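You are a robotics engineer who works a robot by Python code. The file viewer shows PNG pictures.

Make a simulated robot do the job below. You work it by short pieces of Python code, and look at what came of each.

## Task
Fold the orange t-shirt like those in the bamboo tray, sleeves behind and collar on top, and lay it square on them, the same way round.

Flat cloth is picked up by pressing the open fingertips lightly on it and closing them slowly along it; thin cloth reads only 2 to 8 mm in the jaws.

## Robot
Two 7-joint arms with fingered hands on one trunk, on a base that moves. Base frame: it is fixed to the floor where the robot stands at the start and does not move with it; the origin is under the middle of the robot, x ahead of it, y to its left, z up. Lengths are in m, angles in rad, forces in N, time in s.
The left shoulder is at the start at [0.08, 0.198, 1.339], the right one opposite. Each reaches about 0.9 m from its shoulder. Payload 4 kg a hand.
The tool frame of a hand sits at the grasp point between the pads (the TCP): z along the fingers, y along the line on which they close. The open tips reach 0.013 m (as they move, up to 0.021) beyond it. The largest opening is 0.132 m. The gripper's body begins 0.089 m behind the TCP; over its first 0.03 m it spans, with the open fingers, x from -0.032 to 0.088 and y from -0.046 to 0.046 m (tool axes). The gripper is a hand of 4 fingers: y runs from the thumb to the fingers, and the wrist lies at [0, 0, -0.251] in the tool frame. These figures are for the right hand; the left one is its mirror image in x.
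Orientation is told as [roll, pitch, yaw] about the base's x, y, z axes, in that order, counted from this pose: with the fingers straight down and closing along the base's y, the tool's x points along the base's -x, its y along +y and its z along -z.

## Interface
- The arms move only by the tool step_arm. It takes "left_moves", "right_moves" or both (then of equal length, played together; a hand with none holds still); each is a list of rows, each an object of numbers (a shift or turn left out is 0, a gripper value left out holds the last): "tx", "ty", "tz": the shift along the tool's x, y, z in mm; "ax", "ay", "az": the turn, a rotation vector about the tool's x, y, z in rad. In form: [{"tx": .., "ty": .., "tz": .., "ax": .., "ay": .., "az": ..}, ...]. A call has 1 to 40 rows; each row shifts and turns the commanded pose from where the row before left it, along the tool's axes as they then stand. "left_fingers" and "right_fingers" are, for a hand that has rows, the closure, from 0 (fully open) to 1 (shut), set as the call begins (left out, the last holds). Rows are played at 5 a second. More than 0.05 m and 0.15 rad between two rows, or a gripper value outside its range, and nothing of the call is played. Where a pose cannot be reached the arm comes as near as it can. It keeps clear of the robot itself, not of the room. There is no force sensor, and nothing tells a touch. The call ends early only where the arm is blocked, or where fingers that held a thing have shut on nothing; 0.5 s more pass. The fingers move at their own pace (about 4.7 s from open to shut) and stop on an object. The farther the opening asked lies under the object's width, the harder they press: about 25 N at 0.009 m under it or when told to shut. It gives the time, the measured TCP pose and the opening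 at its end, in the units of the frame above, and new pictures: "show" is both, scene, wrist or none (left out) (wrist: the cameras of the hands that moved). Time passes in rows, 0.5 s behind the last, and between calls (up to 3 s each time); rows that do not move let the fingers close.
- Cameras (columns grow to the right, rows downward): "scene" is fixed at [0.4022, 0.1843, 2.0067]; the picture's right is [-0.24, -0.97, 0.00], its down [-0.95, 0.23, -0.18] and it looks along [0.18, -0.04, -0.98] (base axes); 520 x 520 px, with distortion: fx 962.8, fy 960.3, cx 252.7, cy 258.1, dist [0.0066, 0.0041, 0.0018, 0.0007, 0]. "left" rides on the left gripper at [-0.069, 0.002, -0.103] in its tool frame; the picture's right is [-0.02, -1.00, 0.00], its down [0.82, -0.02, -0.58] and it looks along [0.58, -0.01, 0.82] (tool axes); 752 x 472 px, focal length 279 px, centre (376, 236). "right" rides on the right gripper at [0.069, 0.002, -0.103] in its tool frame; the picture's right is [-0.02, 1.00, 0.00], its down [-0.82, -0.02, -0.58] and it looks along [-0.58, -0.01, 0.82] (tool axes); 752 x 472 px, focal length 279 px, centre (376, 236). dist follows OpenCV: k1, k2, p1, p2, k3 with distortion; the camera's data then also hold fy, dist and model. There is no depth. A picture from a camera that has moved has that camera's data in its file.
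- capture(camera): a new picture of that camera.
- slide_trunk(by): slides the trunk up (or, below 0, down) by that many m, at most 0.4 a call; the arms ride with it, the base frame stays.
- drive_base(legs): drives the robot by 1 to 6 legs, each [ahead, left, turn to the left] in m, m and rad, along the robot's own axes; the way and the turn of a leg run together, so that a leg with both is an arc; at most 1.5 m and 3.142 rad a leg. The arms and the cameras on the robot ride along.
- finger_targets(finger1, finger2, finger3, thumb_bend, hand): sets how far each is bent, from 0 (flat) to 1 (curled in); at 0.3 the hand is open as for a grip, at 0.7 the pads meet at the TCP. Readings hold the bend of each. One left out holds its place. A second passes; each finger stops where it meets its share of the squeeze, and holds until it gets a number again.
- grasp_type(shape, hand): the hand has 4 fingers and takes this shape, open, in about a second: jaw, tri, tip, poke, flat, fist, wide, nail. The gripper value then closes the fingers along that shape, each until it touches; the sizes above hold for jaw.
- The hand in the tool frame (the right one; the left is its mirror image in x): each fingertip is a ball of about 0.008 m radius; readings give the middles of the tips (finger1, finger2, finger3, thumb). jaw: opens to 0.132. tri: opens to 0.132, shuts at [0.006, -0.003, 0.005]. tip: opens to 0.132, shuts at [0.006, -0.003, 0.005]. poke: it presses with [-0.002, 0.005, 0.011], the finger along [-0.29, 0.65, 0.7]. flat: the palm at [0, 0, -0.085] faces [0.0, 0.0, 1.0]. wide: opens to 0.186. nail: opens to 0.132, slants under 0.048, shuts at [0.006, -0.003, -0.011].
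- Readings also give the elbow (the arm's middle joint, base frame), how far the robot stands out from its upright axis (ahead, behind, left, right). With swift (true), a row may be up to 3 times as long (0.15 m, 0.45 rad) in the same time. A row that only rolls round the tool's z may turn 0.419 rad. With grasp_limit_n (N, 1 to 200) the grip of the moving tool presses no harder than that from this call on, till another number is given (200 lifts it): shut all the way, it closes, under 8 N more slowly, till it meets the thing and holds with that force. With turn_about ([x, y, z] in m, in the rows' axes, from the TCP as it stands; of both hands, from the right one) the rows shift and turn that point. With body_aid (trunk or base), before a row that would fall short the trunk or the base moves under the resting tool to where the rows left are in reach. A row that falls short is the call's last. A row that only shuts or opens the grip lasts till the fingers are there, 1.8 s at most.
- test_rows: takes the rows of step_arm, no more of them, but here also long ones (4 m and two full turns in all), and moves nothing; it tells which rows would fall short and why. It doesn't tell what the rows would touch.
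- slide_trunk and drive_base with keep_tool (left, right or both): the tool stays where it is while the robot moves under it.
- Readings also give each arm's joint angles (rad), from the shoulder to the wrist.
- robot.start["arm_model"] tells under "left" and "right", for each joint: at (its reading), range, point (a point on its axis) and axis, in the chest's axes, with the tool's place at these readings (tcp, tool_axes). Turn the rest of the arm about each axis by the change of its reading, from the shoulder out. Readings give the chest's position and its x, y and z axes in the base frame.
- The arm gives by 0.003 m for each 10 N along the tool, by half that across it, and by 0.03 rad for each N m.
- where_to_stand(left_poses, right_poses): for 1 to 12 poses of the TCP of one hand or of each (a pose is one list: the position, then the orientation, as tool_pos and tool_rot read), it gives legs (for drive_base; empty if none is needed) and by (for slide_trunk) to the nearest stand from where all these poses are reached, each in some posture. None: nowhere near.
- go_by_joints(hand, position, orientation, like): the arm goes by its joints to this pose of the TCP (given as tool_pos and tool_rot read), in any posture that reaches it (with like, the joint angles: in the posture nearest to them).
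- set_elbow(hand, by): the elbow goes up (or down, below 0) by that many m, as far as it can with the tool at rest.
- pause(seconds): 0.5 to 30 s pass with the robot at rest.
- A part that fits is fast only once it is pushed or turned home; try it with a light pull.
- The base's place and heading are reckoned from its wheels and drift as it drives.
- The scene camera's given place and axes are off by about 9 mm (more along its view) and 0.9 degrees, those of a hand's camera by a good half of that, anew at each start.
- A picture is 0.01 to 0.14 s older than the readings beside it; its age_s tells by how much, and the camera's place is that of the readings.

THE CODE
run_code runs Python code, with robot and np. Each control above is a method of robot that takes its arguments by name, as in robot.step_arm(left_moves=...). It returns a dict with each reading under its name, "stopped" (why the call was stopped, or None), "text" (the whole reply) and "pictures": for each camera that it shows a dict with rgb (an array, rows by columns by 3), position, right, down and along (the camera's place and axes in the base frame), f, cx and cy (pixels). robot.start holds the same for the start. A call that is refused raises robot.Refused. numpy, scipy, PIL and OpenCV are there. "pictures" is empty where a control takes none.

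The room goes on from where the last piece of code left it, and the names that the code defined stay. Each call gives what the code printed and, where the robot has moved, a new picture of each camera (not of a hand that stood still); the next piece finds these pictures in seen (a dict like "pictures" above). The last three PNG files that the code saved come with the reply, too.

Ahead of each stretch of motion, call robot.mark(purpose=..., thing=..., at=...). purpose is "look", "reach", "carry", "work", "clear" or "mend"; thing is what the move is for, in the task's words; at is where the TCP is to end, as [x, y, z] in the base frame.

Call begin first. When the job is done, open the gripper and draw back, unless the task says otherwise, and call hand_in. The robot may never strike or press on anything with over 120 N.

Request:
begin()

```text
The code runs in /workdir/runs/start0.
clock: 0.0
left_tool_pos: [0.4142, 0.3311, 1.0115]
left_tool_rot: [0.002, -0.002, 0.0]
left_grip_width: 0.132
left_shape: jaw
left_bend: [0.3, 0.3, 0.3, 0.3]
left_fingertips: [[-0.018, 0.0746, 0.0052], [0.0182, 0.0742, 0.0048], [0.0178, -0.0741, 0.0048], [-0.0182, -0.074, 0.0047]]
left_joint angles: [0.379, -0.586, 1.66, 0.99, 1.293, -2.861, 2.485]
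left_elbow: [0.147, 0.224, 1.151]
right_tool_pos: [0.3872, -0.0294, 0.9786]
right_tool_rot: [0.0, 0.002, 0.0]
right_grip_width: 0.132
right_shape: jaw
right_bend: [0.3, 0.3, 0.3, 0.3]
right_fingertips: [[0.0179, 0.0749, 0.0056], [-0.0178, 0.0746, 0.0058], [-0.0181, -0.0738, 0.0055], [0.0179, -0.0734, 0.0046]]
right_joint angles: [-0.501, -0.641, 1.585, 1.058, 2.016, 2.674, 0.946]
right_elbow: [0.13, -0.17, 1.136]
trunk travel left (down, up): [-0.749, 0.091]
robot x, y, heading: [0.0008, 0.0004, 0.001]
stands out: [0.51, 0.28, 0.41, 0.32]
chest position: [0.0018, 0.0008, 1.3393]
chest axes: [[1.0, 0.0, -0.0014], [0.0, 1.0, -0.0006], [0.0014, 0.0006, 1.0]]
at 0 s; pictures: scene, right, left
```

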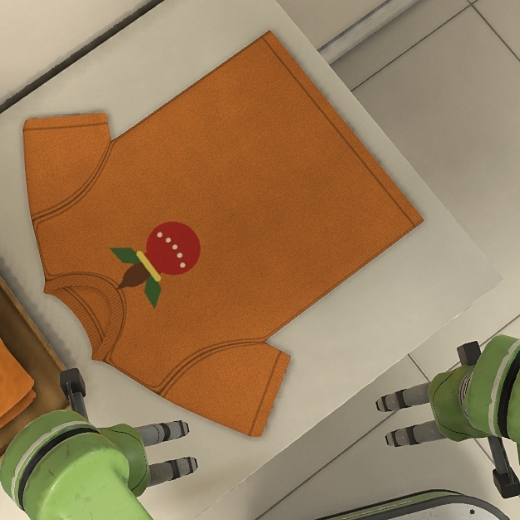

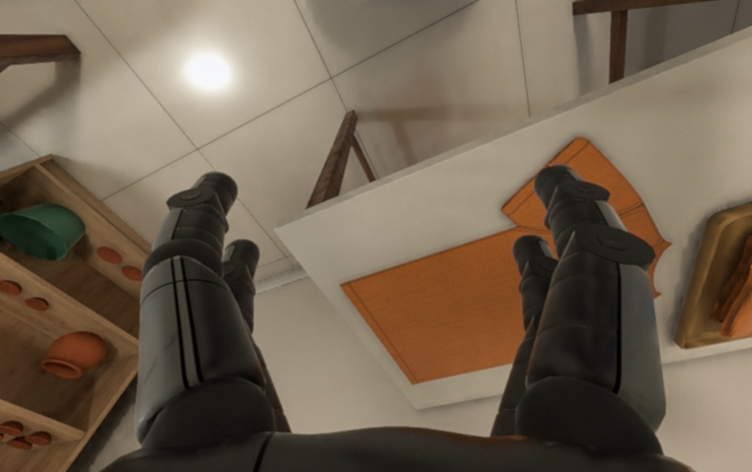

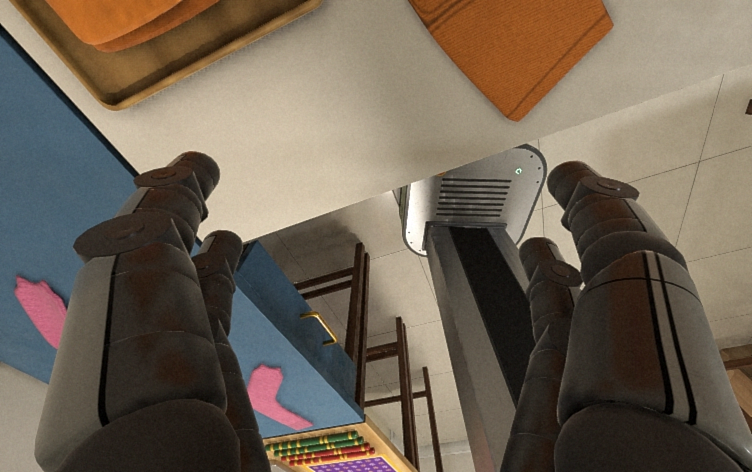

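```python
import json
s=robot.start
for k,v in s.items():
    if k not in('pictures','text'): print(k, v)
for k,p in s['pictures'].items():
    print(k,{a:(b if a!='rgb' else b.shape) for a,b in p.items()})
from PIL import Image
for k,p in s['pictures'].items():
    im=Image.fromarray(p['rgb']); im=im.resize((im.width*2,im.height*2),Image.LANCZOS); im.save(f'start_{k}.png')
```

```text
stopped None
clock 0.0
left_tool_pos [0.4142, 0.3311, 1.0115]
left_tool_rot [0.002, -0.002, 0.0]
left_grip_width 0.132
left_shape jaw
left_bend [0.3, 0.3, 0.3, 0.3]
left_fingertips [[-0.018, 0.0746, 0.0052], [0.0182, 0.0742, 0.0048], [0.0178, -0.0741, 0.0048], [-0.0182, -0.074, 0.0047]]
left_joint angles [0.379, -0.586, 1.66, 0.99, 1.293, -2.861, 2.485]
left_elbow [0.147, 0.224, 1.151]
right_tool_pos [0.3872, -0.0294, 0.9786]
right_tool_rot [0.0, 0.002, 0.0]
right_grip_width 0.132
right_shape jaw
right_bend [0.3, 0.3, 0.3, 0.3]
right_fingertips [[0.0179, 0.0749, 0.0056], [-0.0178, 0.0746, 0.0058], [-0.0181, -0.0738, 0.0055], [0.0179, -0.0734, 0.0046]]
right_joint angles [-0.501, -0.641, 1.585, 1.058, 2.016, 2.674, 0.946]
right_elbow [0.13, -0.17, 1.136]
trunk travel left (down, up) [-0.749, 0.091]
robot x, y, heading [0.0008, 0.0004, 0.001]
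stands out [0.51, 0.28, 0.41, 0.32]
chest position [0.0018, 0.0008, 1.3393]
chest axes [[1.0, 0.0, -0.0014], [0.0, 1.0, -0.0006], [0.0014, 0.0006, 1.0]]
arm_model {'left': {'at': [0.37926, -0.58713, 1.66068, 0.99013, 1.29364, -2.86025, 2.485], 'range': [[-1.8675, 1.8675], [-1.15192, 2.16421], [-0.45379, 1.65806], [0.03491, 2.56563], [-2.86234, 2.86234], [-2.86234, 2.86234], [-3.00197, 3.00197]], 'point': [[0.0781, 0.1967, 0.1004], [0.0782, 0.1968, 0.0004], [-0.0081, 0.1624, -0.1396], [0.1451, 0.2234, -0.1878], [0.2408, 0.2616, -0.1732], [0.4105, 0.3292, -0.0748], [0.4108, 0.3294, -0.1448]], 'axis': [[-0.0014, -0.0006, 1.0], [0.3702, -0.929, 0.0], [0.3702, -0.929, 0.0], [0.3702, -0.929, 0.0], [-0.8178, -0.3259, -0.4743], [-0.6883, -0.5294, 0.496], [-0.0039, -0.0028, 1.0]], 'slides': [False, False, False, False, False, False, False], 'tcp': [0.4115, 0.3299, -0.3262], 'tool_axes': [[-1.0, 0.0008, -0.0039], [0.0008, 1.0, 0.0028], [0.0039, 0.0028, -1.0]]}, 'right': {'at': [-0.50108, -0.64123, 1.58546, 1.05854, 2.01551, 2.67367, 0.9451], 'range': [[-1.8675, 1.8675], [-1.15192, 2.16421], [-0.45379, 1.65806], [0.03491, 2.56563], [-2.86234, 2.86234], [-2.86234, 2.86234], [-3.00197, 3.00197]], 'point': [[0.0781, -0.1984, 0.1002], [0.0782, -0.1983, 0.0001], [-0.0097, -0.2465, -0.1346], [0.1282, -0.1709, -0.2037], [0.2192, -0.1211, -0.1954], [0.3843, -0.0307, -0.1082], [0.3844, -0.0306, -0.1782]], 'axis': [[0.0014, 0.0006, -1.0], [0.4803, -0.8771, 0.0001], [0.4803, -0.8771, 0.0001], [0.4803, -0.8771, 0.0001], [0.796, 0.436, 0.4199], [0.5071, 0.7024, -0.4995], [0.0009, 0.0004, -1.0]], 'slides': [False, False, False, False, False, False, False], 'tcp': [0.3846, -0.0306, -0.3596], 'tool_axes': [[-1.0, -0.0006, -0.0009], [-0.0006, 1.0, 0.0004], [0.0009, 0.0004, -1.0]]}}
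scene {'position': array([0.4022, 0.1843, 2.0067]), 'right': array([-0.2377, -0.9713,  0.    ]), 'down': array([-0.9547,  0.2336, -0.1846]), 'along': array([ 0.1793, -0.0439, -0.9828]), 'f': 962.8, 'cx': 252.7, 'cy': 258.1, 'fy': 960.3, 'dist': array([0.0066, 0.0041, 0.0018, 0.0007, 0.    ]), 'model': 'radial', 'age_s': 0.039, 'rgb': (520, 520, 3)}
right {'position': array([ 0.3171, -0.0275,  1.0818]), 'right': array([ 2.360e-02,  9.997e-01, -5.000e-04]), 'down': array([ 0.8177, -0.019 ,  0.5752]), 'along': array([ 0.575 , -0.0139, -0.818 ]), 'f': 278.8, 'cx': 376.0, 'cy': 236.0, 'age_s': 0.02, 'rgb': (472, 752, 3)}
left {'position': array([0.4843, 0.3322, 1.1149]), 'right': array([ 0.0257, -0.9997, -0.002 ]), 'down': array([-0.8162, -0.0222,  0.5775]), 'along': array([-0.5772, -0.0132, -0.8164]), 'f': 278.8, 'cx': 376.0, 'cy': 236.0, 'age_s': 0.02, 'rgb': (472, 752, 3)}
at 0 s; pictures: start_scene.png, start_right.png, start_left.png
```

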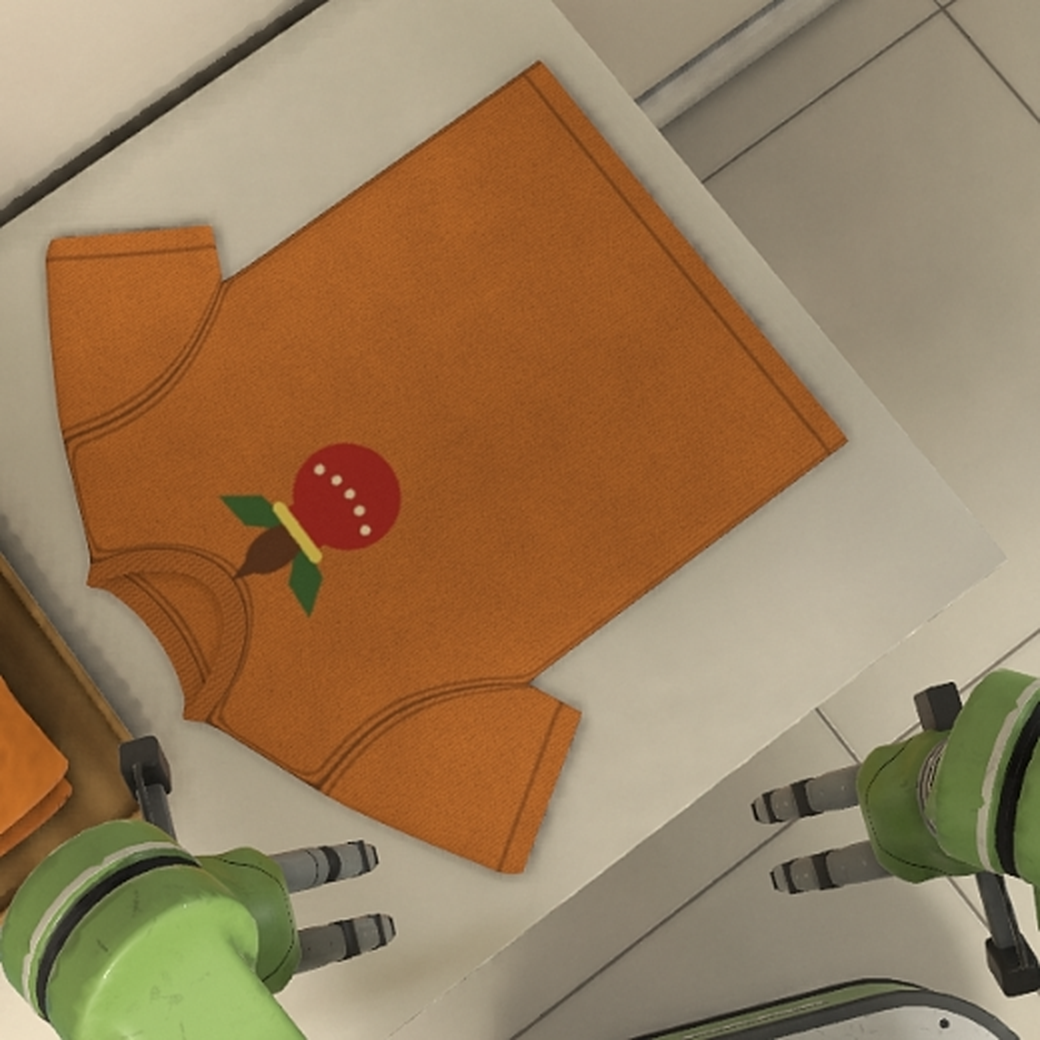

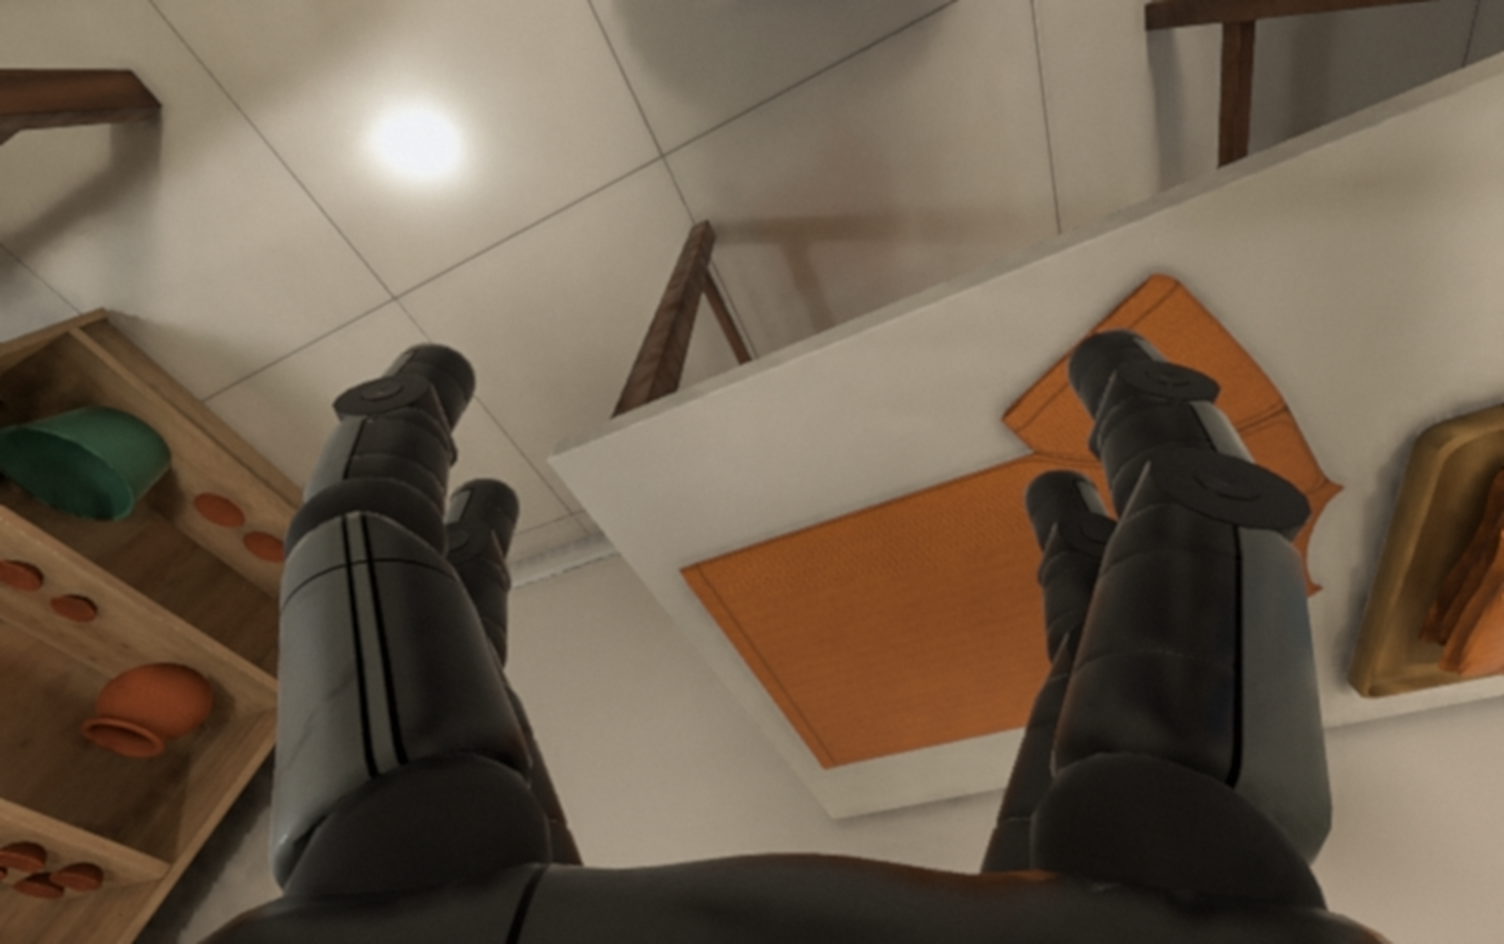

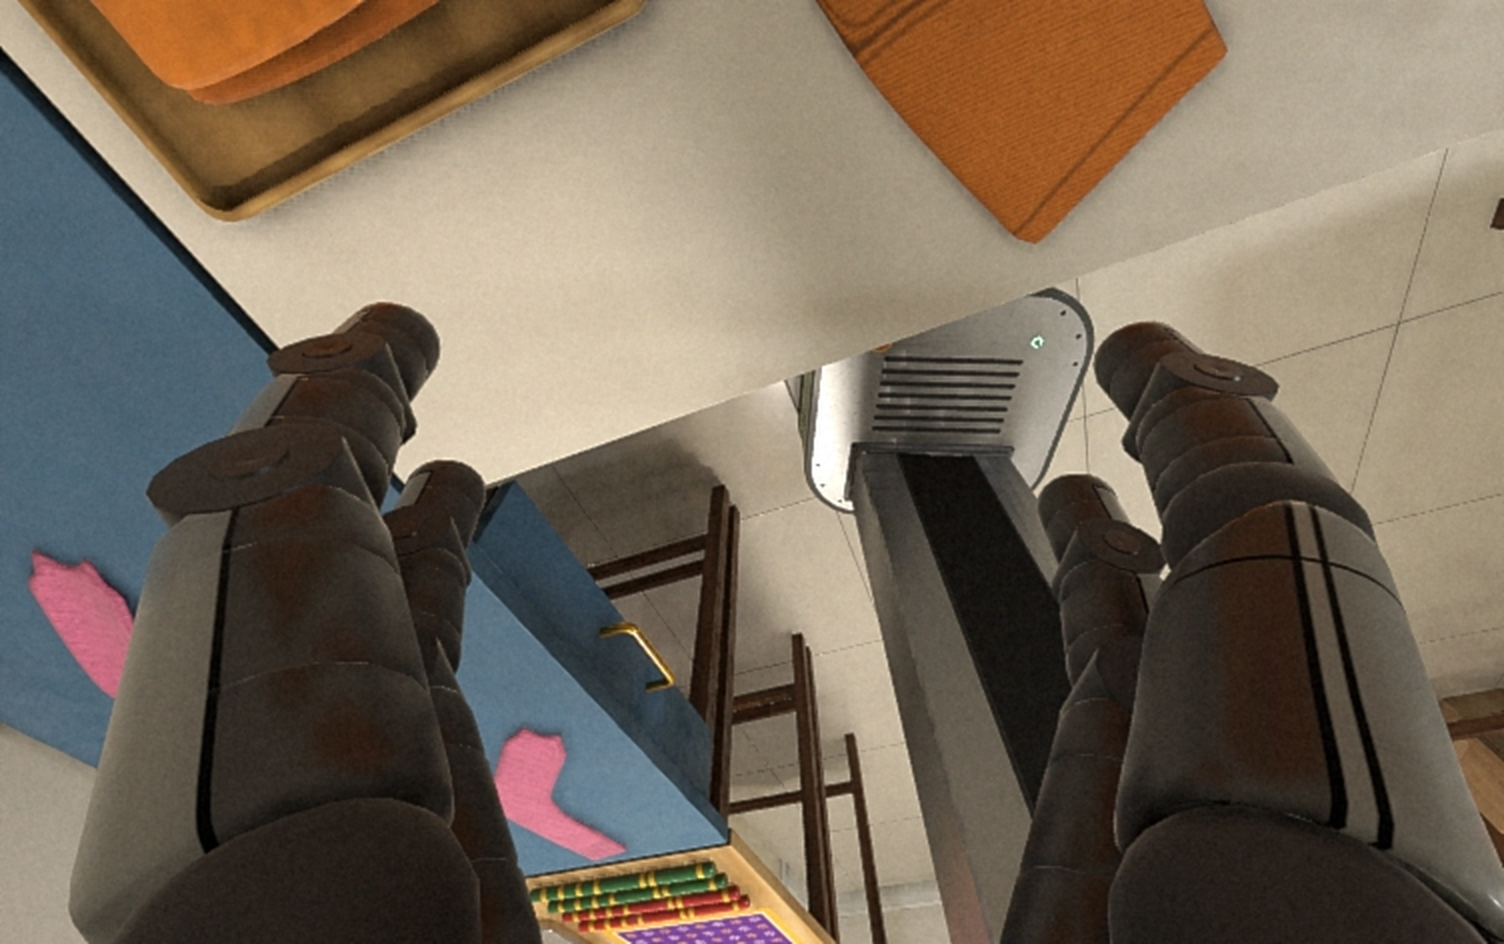

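```python
import cv2
def ray(p,u,v):
    f=p['f'];fy=p.get('fy',f)
    if 'dist' in p:
        K=np.array([[f,0,p['cx']],[0,fy,p['cy']],[0,0,1]])
        x,y=cv2.undistortPoints(np.array([[[u,v]]],float),K,np.array(p['dist']))[0,0]
    else: x=(u-p['cx'])/f;y=(v-p['cy'])/fy
    d=np.array(p['along'])+x*np.array(p['right'])+y*np.array(p['down'])
    return np.array(p['position']),d/np.linalg.norm(d)
def onz(p,u,v,z):
    o,d=ray(p,u,v);return o+d*(z-o[2])/d[2]
def tri(obs):
    A=np.zeros((3,3));b=np.zeros(3);rs=[]
    for p,u,v in obs:
        o,d=ray(p,u,v);M=np.eye(3)-np.outer(d,d);A+=M;b+=M@o;rs.append((o,M))
    x=np.linalg.solve(A,b)
    return x,[round(float(np.linalg.norm(M@(x-o))),4) for o,M in rs]
def proj(p,X):
    X=np.atleast_2d(X)-np.array(p['position'])
    z=X@np.array(p['along']);x=X@np.array(p['right'])/z;y=X@np.array(p['down'])/z
    if 'dist' in p:
        k1,k2,p1,p2,k3=p['dist'];r2=x*x+y*y;rad=1+k1*r2+k2*r2*r2
        x,y=x*rad+2*p1*x*y+p2*(r2+2*x*x),y*rad+p1*(r2+2*y*y)+2*p2*x*y
    return np.c_[p['cx']+p['f']*x,p['cy']+p.get('fy',p['f'])*y],z
np.set_printoptions(precision=4,suppress=True)
P0=s['pictures'];S,Rr,L=P0['scene'],P0['right'],P0['left']
def h(p,u,v):return (p,u/2-.25,v/2-.25)
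print('sleeve tip',tri([h(S,522,872),h(Rr,1168,275),h(L,1033,241)]))
print('sleeve tip LR',tri([h(Rr,1168,275),h(L,1033,241)]))
print('sleeve low',tri([h(S,581,712),h(Rr,1003,418),h(L,1227,50)]))
print('sleeve low LR',tri([h(Rr,1003,418),h(L,1227,50)]))
print('hem near',tri([h(S,847,440),h(Rr,682,570)]))
print('hem far',tri([h(S,540,61),h(Rr,828,768)]))
print('table corner',tri([h(S,1005,560),h(Rr,548,459)]))
print('collar',tri([h(S,186,718),h(Rr,1342,487)]),tri([h(S,87,583),h(Rr,1322,590)]))
```

```text
sleeve tip (array([0.407 , 0.177 , 0.7917]), [0.005, 0.006, 0.0082])
sleeve tip LR (array([0.4092, 0.1796, 0.7913]), [0.0066, 0.0066])
sleeve low (array([0.4928, 0.1157, 0.7897]), [0.0026, 0.0071, 0.0081])
sleeve low LR (array([0.4941, 0.117 , 0.7892]), [0.0075, 0.0075])
hem near (array([ 0.623 , -0.0942,  0.7763]), [0.0054, 0.0054])
hem far (array([0.9289, 0.0355, 0.7728]), [0.0045, 0.0045])
table corner (array([ 0.5244, -0.1764,  0.7656]), [0.0042, 0.0042])
collar (array([0.5468, 0.3574, 0.785 ]), [0.0003, 0.0003]) (array([0.6471, 0.4013, 0.7837]), [0.0002, 0.0002])
at 0 s; pictures: none, as the robot has not moved
```

```python
from PIL import ImageDraw
def rect(p,z,x0,x1,y0,y1,res=0.001,frame=None):
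    # rows: x from x1 down to x0 ; cols: y from y1 to y0
    xs=np.arange(x1,x0,-res);ys=np.arange(y1,y0,-res)
    X,Y=np.meshgrid(xs,ys,indexing='ij')
    Pn=np.c_[X.ravel(),Y.ravel(),np.full(X.size,z)]
    if frame is not None: Pn=frame(Pn)
    uv,d=proj(p,Pn);uv[d<0.02]=-1
    m=uv.reshape(X.shape+(2,)).astype(np.float32)
    im=cv2.remap(p['rgb'],m[...,0],m[...,1],cv2.INTER_CUBIC)
    im=Image.fromarray(im);dr=ImageDraw.Draw(im)
    for x in np.arange(np.ceil(x0*10)/10,x1,0.1):
        r=(x1-x)/res;dr.line([(0,r),(im.width,r)],fill=(0,200,255),width=1);dr.text((2,r+1),f'{x:.1f}',fill=(0,0,255))
    for y in np.arange(np.ceil(y0*10)/10,y1,0.1):
        c=(y1-y)/res;dr.line([(c,0),(c,im.height)],fill=(0,200,255),width=1);dr.text((c+2,2),f'{y:.1f}',fill=(0,0,255))
    return im
for k,p in P0.items(): rect(p,0.785,0.1,1.2,-0.3,1.0,0.00125).save(f'r_{k}.png')
```

```text
at 0 s; pictures: r_scene.png, r_right.png, r_left.png
```

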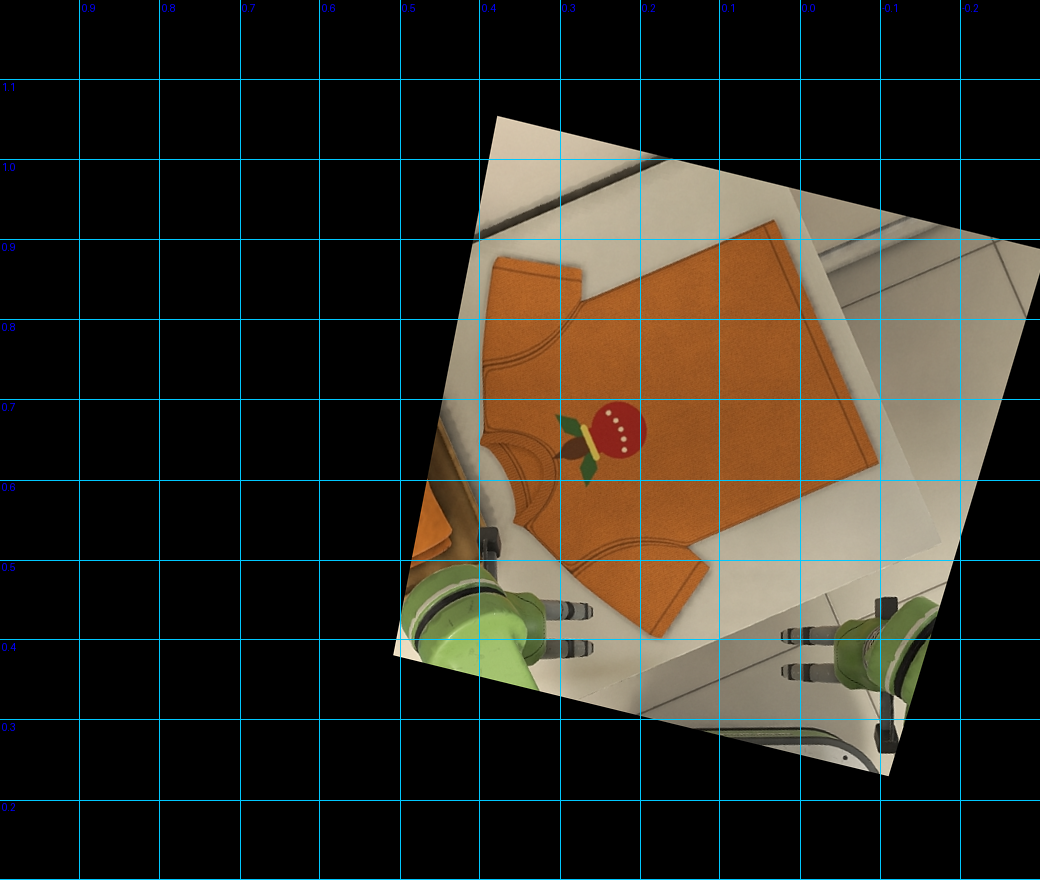

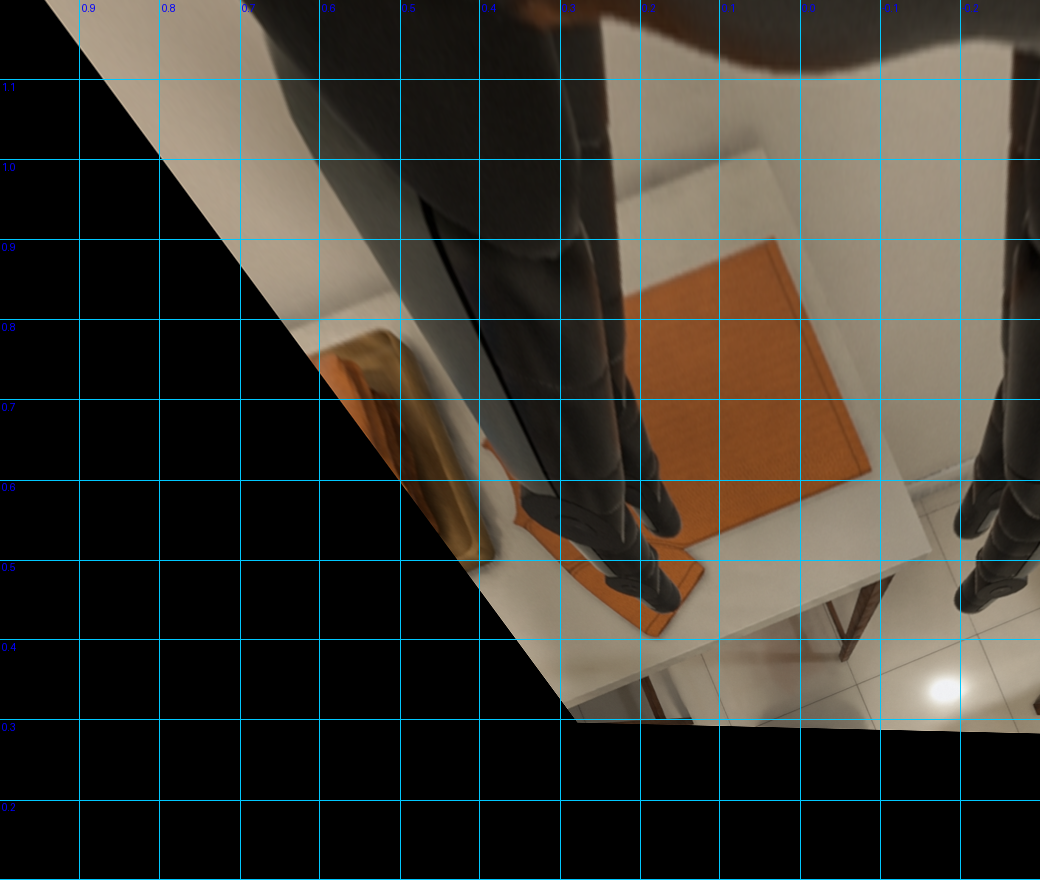

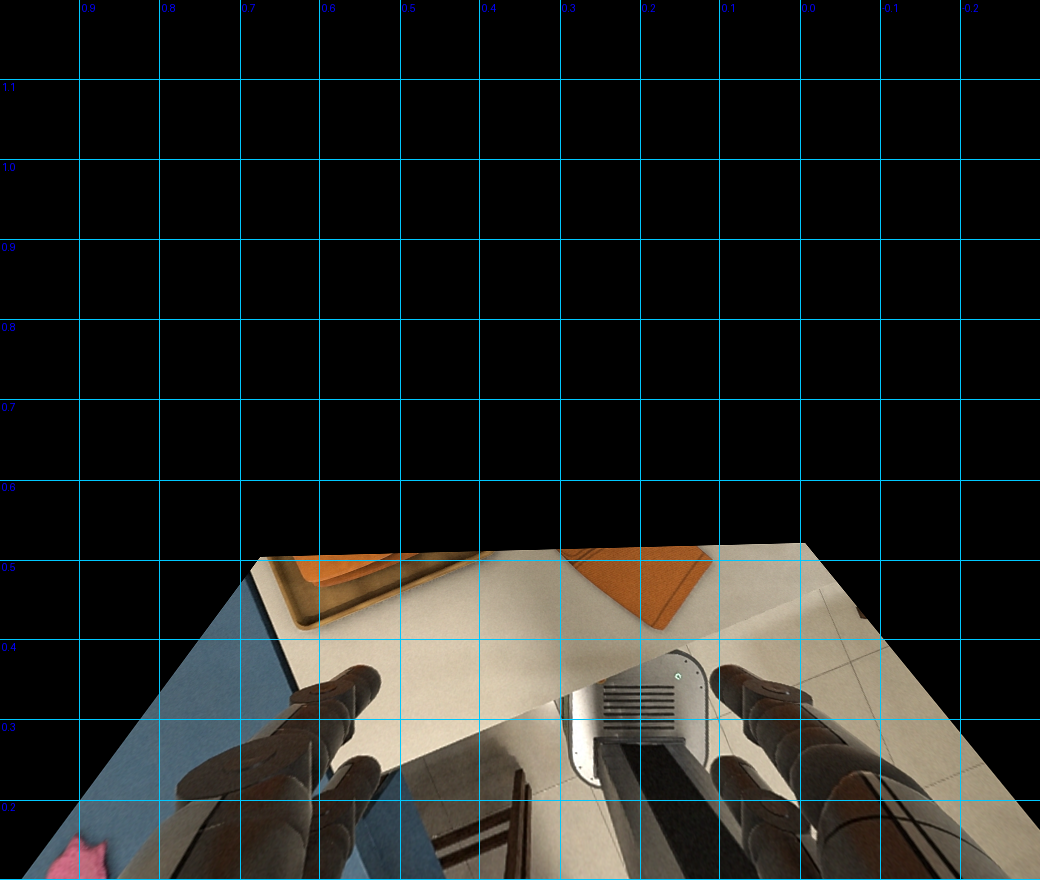

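```python
ZT=0.783
def sp(u,v,z=ZT,p=S): return onz(p,u/2-.25,v/2-.25,z)
pts=dict(hemN=(847,440),hemF=(540,61),pitN=(530,681),pitF=(224,283),slvN_lo=(581,712),slvN_tip=(520,874),slvF_lo=(213,226),slvF_tip=(48,241),shN=(320,790),shF=(64,440),colN=(186,718),colF=(87,583),tabC=(1005,560),tabE=(390,1035),tabR=(553,0),tabB1=(0,228),tabB2=(330,0))
W={k:sp(*v) for k,v in pts.items()}
def ang(a,b): d=W[b]-W[a];return np.degrees(np.arctan2(d[1],d[0])),np.linalg.norm(d)
for a,b in [('tabC','tabE'),('tabC','tabR'),('tabB2','tabB1'),('hemN','pitN'),('hemF','pitF'),('hemN','hemF'),('pitN','pitF'),('colN','colF'),('slvN_tip','slvF_tip')]: print(a,b,ang(a,b))
TH=np.radians(22.7)
ev=np.array([np.cos(TH),np.sin(TH),0]);eu=np.array([-np.sin(TH),np.cos(TH),0]);ez=np.array([0,0,1.])
def T(v,u,z): return ev*v+eu*u+ez*z
def vu(X): X=np.array(X);return np.array([X@ev,X@eu,X[2]])
for k in W: print(k,vu(W[k]))
# floor things seen by the hand cameras
for n,(p,u,v) in dict(legR=(Rr,704,222),legL=(L,722,486),baseFR=(L,1060,290)).items(): print(n,vu(onz(p,u/2,v/2,0)))
for z in (0.7,0.78,0.85):
  print(z,[vu(onz(L,u/2,v/2,z)) for u,v in [(0,50),(270,350),(480,545),(728,840)]])
yaw=TH
Lp=[list(T(v,0.1,z))+[0,0,yaw-np.pi/2] for v,z in[(0.6,0.8),(0.79,0.8),(0.76,0.98),(0.62,0.98)]]
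Rp=[list(T(v,-0.31,z))+[0,0,yaw+np.pi/2] for v,z in[(0.6,0.8),(0.79,0.8),(0.76,0.98),(0.62,0.98)]]
print(robot.where_to_stand(left_poses=Lp,right_poses=Rp)['text'])
```

```text
tabC tabE (np.float64(113.33577604285905), np.float64(0.491768789528697))
tabC tabR (np.float64(22.95713385988851), np.float64(0.48348254025337906))
tabB2 tabB1 (np.float64(113.20247892270976), np.float64(0.2713742167677326))
hemN pitN (np.float64(113.56967935144432), np.float64(0.26003013054937313))
hemF pitF (np.float64(113.07286622894848), np.float64(0.26194193085402717))
hemN hemF (np.float64(23.282196061808676), np.float64(0.33055998749445464))
pitN pitF (np.float64(23.611574403594382), np.float64(0.33282719195910715))
colN colF (np.float64(23.64363907716654), np.float64(0.10919527028237246))
slvN_tip slvF_tip (np.float64(23.318966755806784), np.float64(0.5196438257440363))
hemN [ 0.5361 -0.3308  0.783 ]
hemF [ 0.8667 -0.3274  0.783 ]
pitN [ 0.5322 -0.0708  0.783 ]
pitF [ 0.865  -0.0655  0.783 ]
slvN_lo [ 0.4971 -0.085   0.783 ]
slvN_tip [0.4388 0.0063 0.783 ]
slvF_lo [ 0.9019 -0.0823  0.783 ]
slvF_tip [0.9585 0.0119 0.783 ]
shN [0.5554 0.0766 0.783 ]
shF [0.8392 0.0795 0.783 ]
colN [0.6429 0.1186 0.783 ]
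colF [0.7521 0.1204 0.783 ]
tabC [ 0.4136 -0.3632  0.783 ]
tabE [0.4081 0.1286 0.783 ]
tabR [ 0.897 -0.361  0.783]
tabB1 [0.985  0.0325 0.783 ]
tabB2 [ 0.9874 -0.2388  0.783 ]
legR [ 0.4379 -0.3126  0.    ]
legL [-0.172   0.4924  0.    ]
baseFR [ 0.033  -0.3242  0.    ]
0.7 [array([0.7498, 0.5325, 0.7   ]), array([0.5494, 0.5393, 0.7   ]), array([0.3166, 0.5143, 0.7   ]), array([-0.4019,  0.5439,  0.7   ])]
0.78 [array([0.7161, 0.4529, 0.78  ]), array([0.5544, 0.4584, 0.78  ]), array([0.3665, 0.4382, 0.78  ]), array([-0.2135,  0.4621,  0.78  ])]
0.85 [array([0.6866, 0.3832, 0.85  ]), array([0.5587, 0.3875, 0.85  ]), array([0.41  , 0.3716, 0.85  ]), array([-0.0487,  0.3905,  0.85  ])]
legs: [[0.3, 0.075, 0.0], [0.0, 0.0, 0.262]]
by: 0.0
at 0 s; pictures: scene
```

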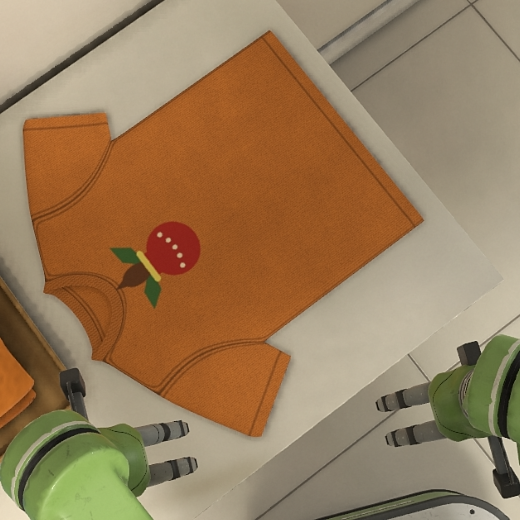

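```python
for n,(p,u,v) in dict(legR=(Rr,704,222),legL=(Rr,1150,15)).items(): print(n,vu(onz(p,u/2,v/2,0)))
for z in (0.15,0.2,0.25,0.3,0.35):
    print(z,'S',[onz(S,u/2,v/2,z)[:2] for u,v in[(660,1038),(880,980),(960,997),(1015,1040)]],'L',[onz(L,u/2,v/2,z)[:2] for u,v in[(1045,290),(1093,335),(1045,470),(850,510),(806,470),(808,375),(786,385)]])
print(tri([h(S,944,1022),h(L,1062,312)]), tri([h(S,944,1022),h(L,1077,337)]))
from scipy.spatial.transform import Rotation as Ro
from scipy.optimize import least_squares
AM=s['arm_model']
def fk(hand,q):
    m=AM[hand];R=np.eye(3);t=np.zeros(3);pts=[]
    for i in range(7):
        a=np.array(m['axis'][i]);a=a/np.linalg.norm(a);p=np.array(m['point'][i])
        pts.append(R@p+t)
        Ri=Ro.from_rotvec(a*(q[i]-m['at'][i])).as_matrix()
        t=R@(p-Ri@p)+t;R=R@Ri
    return R@np.array(m['tcp'])+t,R@np.array(m['tool_axes']).T,np.array(pts)
R0=np.diag([-1.,1,-1])
def rpy2R(r): return Ro.from_euler('xyz',r).as_matrix()@R0
def R2rpy(R): return Ro.from_matrix(R@R0.T).as_euler('xyz')
def ik(hand,pos,R,base,q0=None):
    # base: (v,u,heading,chest z)
    Rb=Ro.from_euler('z',base[2]).as_matrix();c=T(base[0],base[1],base[3])
    p=Rb.T@(pos-c);Rt=Rb.T@R
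    rg=np.array(AM[hand]['range']);q0=np.clip(AM[hand]['at'] if q0 is None else q0,rg[:,0]+1e-3,rg[:,1]-1e-3)
    def f(q):
        a,b,_=fk(hand,q);return np.r_[a-p,0.2*Ro.from_matrix(b@Rt.T).as_rotvec(),1e-4*(q-q0)]
    r=least_squares(f,q0,bounds=(rg[:,0],rg[:,1]))
    return r.x,np.linalg.norm(r.fun[:6])
for base in [(0.22,0.0,TH,1.339),(0.22,0,TH,1.25),(0.27,0,TH,1.3)]:
  print(base)
  for hand,u,dy in(('left',0.1,-1),('right',-0.31,1)):
    q=None
    for v,z in [(0.6,0.8),(0.79,0.8),(0.76,0.98),(0.62,0.98)]:
        q,e=ik(hand,T(v,u,z),rpy2R([0,0,TH+dy*np.pi/2]),base,q);print(hand,v,z,q.round(2),round(e,4))
```

```text
legR [ 0.4379 -0.3126  0.    ]
legL [0.4528 0.431  0.    ]
0.15 S [array([0.225 , 0.0794]), array([ 0.2272, -0.1341]), array([ 0.1947, -0.2025]), array([ 0.1453, -0.2412])] L [array([ 0.1991, -0.1774]), array([ 0.1213, -0.2904]), array([-0.1759, -0.3017]), array([-0.2956,  0.0959]), array([-0.1896,  0.2026]), array([0.0291, 0.2167]), array([0.0072, 0.257 ])]
0.2 S [array([0.2298, 0.0822]), array([ 0.2319, -0.1256]), array([ 0.2003, -0.1921]), array([ 0.1522, -0.2298])] L [array([ 0.2139, -0.151 ]), array([ 0.1401, -0.2581]), array([-0.1417, -0.2689]), array([-0.2551,  0.1081]), array([-0.1547,  0.2093]), array([0.0527, 0.2227]), array([0.0319, 0.2609])]
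0.25 S [array([0.2346, 0.085 ]), array([ 0.2366, -0.117 ]), array([ 0.2059, -0.1817]), array([ 0.1591, -0.2183])] L [array([ 0.2287, -0.1246]), array([ 0.1589, -0.2259]), array([-0.1075, -0.236 ]), array([-0.2147,  0.1204]), array([-0.1198,  0.2161]), array([0.0763, 0.2287]), array([0.0566, 0.2648])]
0.3 S [array([0.2393, 0.0878]), array([ 0.2414, -0.1084]), array([ 0.2115, -0.1713]), array([ 0.166 , -0.2069])] L [array([ 0.2435, -0.0982]), array([ 0.1778, -0.1936]), array([-0.0733, -0.2032]), array([-0.1743,  0.1326]), array([-0.0849,  0.2228]), array([0.0999, 0.2347]), array([0.0814, 0.2687])]
0.35 S [array([0.2441, 0.0907]), array([ 0.2461, -0.0998]), array([ 0.217 , -0.1608]), array([ 0.1729, -0.1954])] L [array([ 0.2582, -0.0718]), array([ 0.1966, -0.1613]), array([-0.0391, -0.1703]), array([-0.1339,  0.1448]), array([-0.0499,  0.2295]), array([0.1235, 0.2407]), array([0.1061, 0.2726])]
(array([ 0.1908, -0.1646,  0.2423]), [0.003, 0.003]) (array([ 0.1981, -0.1393,  0.3523]), [0.0041, 0.0041])
(0.22, 0.0, np.float64(0.3961897402027128), 1.339)
left 0.6 0.8 [-0.31 -0.58  1.    1.24  0.68 -2.04  0.99] 0.0
left 0.79 0.8 [-0.19  0.28  0.57  0.7   0.6  -1.88  0.79] 0.0
left 0.76 0.98 [-0.21 -0.    1.33  0.57  0.94 -2.45  1.15] 0.0
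left 0.62 0.98 [-0.29 -0.74  1.66  1.07  1.08 -2.62  1.38] 0.0
right 0.6 0.8 [ 0.36 -0.71  1.34  0.91  2.55  1.87 -0.95] 0.0
right 0.79 0.8 [ 0.22  0.26  0.74  0.47  2.59  1.78 -0.78] 0.0
right 0.76 0.98 [ 0.24 -0.    1.46  0.37  2.29  2.31 -1.09] 0.0
right 0.62 0.98 [ 0.33 -0.72  1.66  1.04  2.06  2.62 -1.41] 0.0
(0.22, 0, np.float64(0.3961897402027128), 1.25)
left 0.6 0.8 [-0.31 -0.53  0.99  1.5   1.03 -2.56  1.34] 0.0
left 0.79 0.8 [-0.19  0.24  0.68  0.89  0.83 -2.28  1.02] 0.0
left 0.76 0.98 [-0.21  0.1   1.55  0.37  1.17 -2.72  1.37] 0.0
left 0.62 0.98 [-0.29 -0.77  1.66  1.33  1.3  -2.86  1.59] 0.0382
right 0.6 0.8 [ 0.36 -0.87  1.63  0.94  2.41  2.11 -1.08] 0.0
right 0.79 0.8 [ 0.22  0.16  1.03  0.48  2.45  2.06 -0.92] 0.0
right 0.76 0.98 [ 0.24  0.12  1.65  0.16  2.13  2.53 -1.25] 0.0
right 0.62 0.98 [ 0.33 -0.75  1.66  1.3   1.84  2.86 -1.63] 0.0379
(0.27, 0, np.float64(0.3961897402027128), 1.3)
left 0.6 0.8 [-0.37 -0.64  0.81  1.66  0.86 -2.32  1.22] 0.0
left 0.79 0.8 [-0.22  0.08  0.59  1.11  0.79 -2.22  1.01] 0.0
left 0.76 0.98 [-0.23 -0.24  1.56  0.69  1.17 -2.72  1.4 ] 0.0
left 0.62 0.98 [-0.34 -0.97  1.66  1.42  1.3  -2.86  1.64] 0.0119
right 0.6 0.8 [ 0.42 -0.95  1.4   1.19  2.48  2.   -1.08] 0.0
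right 0.79 0.8 [ 0.25 -0.06  1.02  0.68  2.47  2.01 -0.92] 0.0
right 0.76 0.98 [ 0.27 -0.24  1.66  0.55  2.09  2.58 -1.32] 0.0
right 0.62 0.98 [ 0.39 -0.95  1.66  1.4   1.84  2.86 -1.69] 0.0121
at 0 s; pictures: none, as the robot has not moved
```

```python
robot.mark(purpose='reach',thing='orange t-shirt',at=list(T(0.65,0.36,1.01)))
r=robot.drive_base(legs=[[0.231,0.077,0.40]])
print(r['text']); last=r
```

```text
clock: 2.6
left_tool_pos: [0.4713, 0.5833, 1.0116]
left_tool_rot: [0.0, 0.0, 0.387]
left_grip_width: 0.132
left_shape: jaw
left_bend: [0.3, 0.3, 0.3, 0.3]
left_fingertips: [[-0.018, 0.0746, 0.0052], [0.0182, 0.0742, 0.0048], [0.0178, -0.0741, 0.0048], [-0.0182, -0.074, 0.0047]]
left_joint angles: [0.379, -0.59, 1.665, 0.988, 1.295, -2.862, 2.487]
left_elbow: [0.264, 0.383, 1.152]
right_tool_pos: [0.5824, 0.2394, 0.9786]
right_tool_rot: [-0.002, 0.003, 0.387]
right_grip_width: 0.132
right_shape: jaw
right_bend: [0.3, 0.3, 0.3, 0.3]
right_fingertips: [[0.0179, 0.0749, 0.0056], [-0.0178, 0.0746, 0.0058], [-0.0181, -0.0738, 0.0055], [0.0179, -0.0734, 0.0046]]
right_joint angles: [-0.503, -0.642, 1.588, 1.058, 2.012, 2.676, 0.944]
right_elbow: [0.397, 0.011, 1.136]
trunk travel left (down, up): [-0.749, 0.091]
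robot x, y, heading: [0.2126, 0.1204, 0.388]
stands out: [0.51, 0.28, 0.42, 0.32]
chest position: [0.2148, 0.122, 1.3393]
chest axes: [[0.9258, 0.3781, -0.0021], [-0.3781, 0.9258, -0.0009], [0.0016, 0.0016, 1.0]]
at 3 s; pictures: scene, right, left
```

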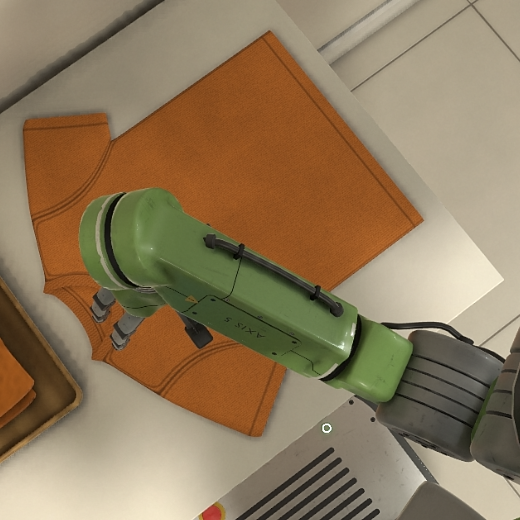

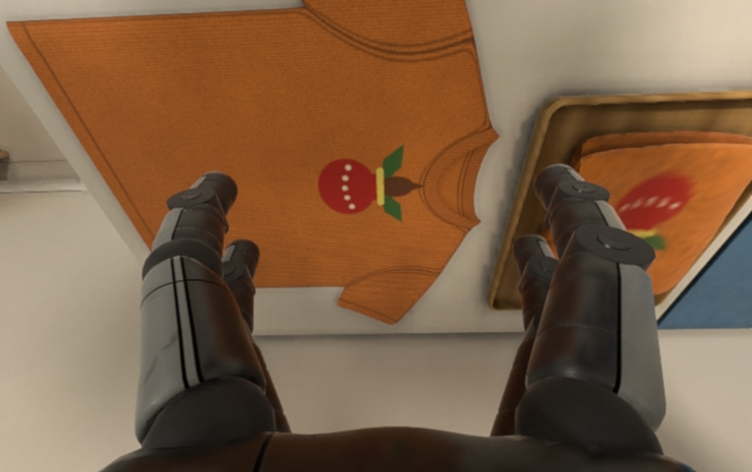

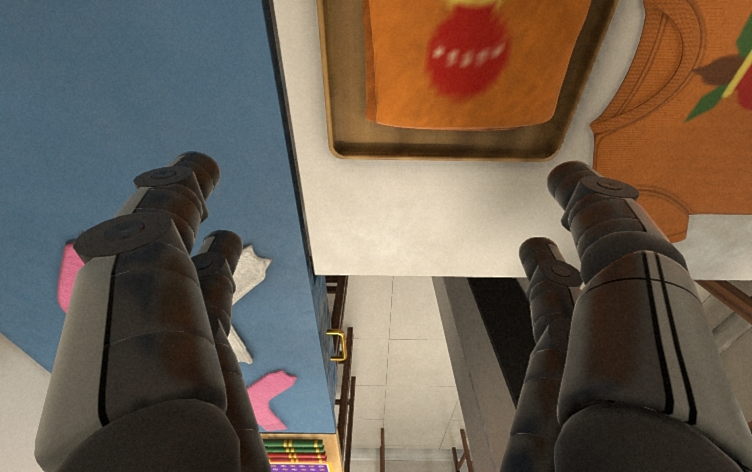

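```python
P1={k:dict(v) for k,v in seen.items()}
for k,p in P1.items():
    im=Image.fromarray(p['rgb']); im=im.resize((im.width*2,im.height*2),Image.LANCZOS); im.save(f'p1_{k}.png')
    print(k,vu(p['position']))
```

```text
scene [0.4422 0.0148 2.0067]
right [ 0.5598 -0.0009  1.082 ]
left [0.7297 0.3565 1.1149]
at 3 s; pictures: p1_scene.png, p1_right.png, p1_left.png
```

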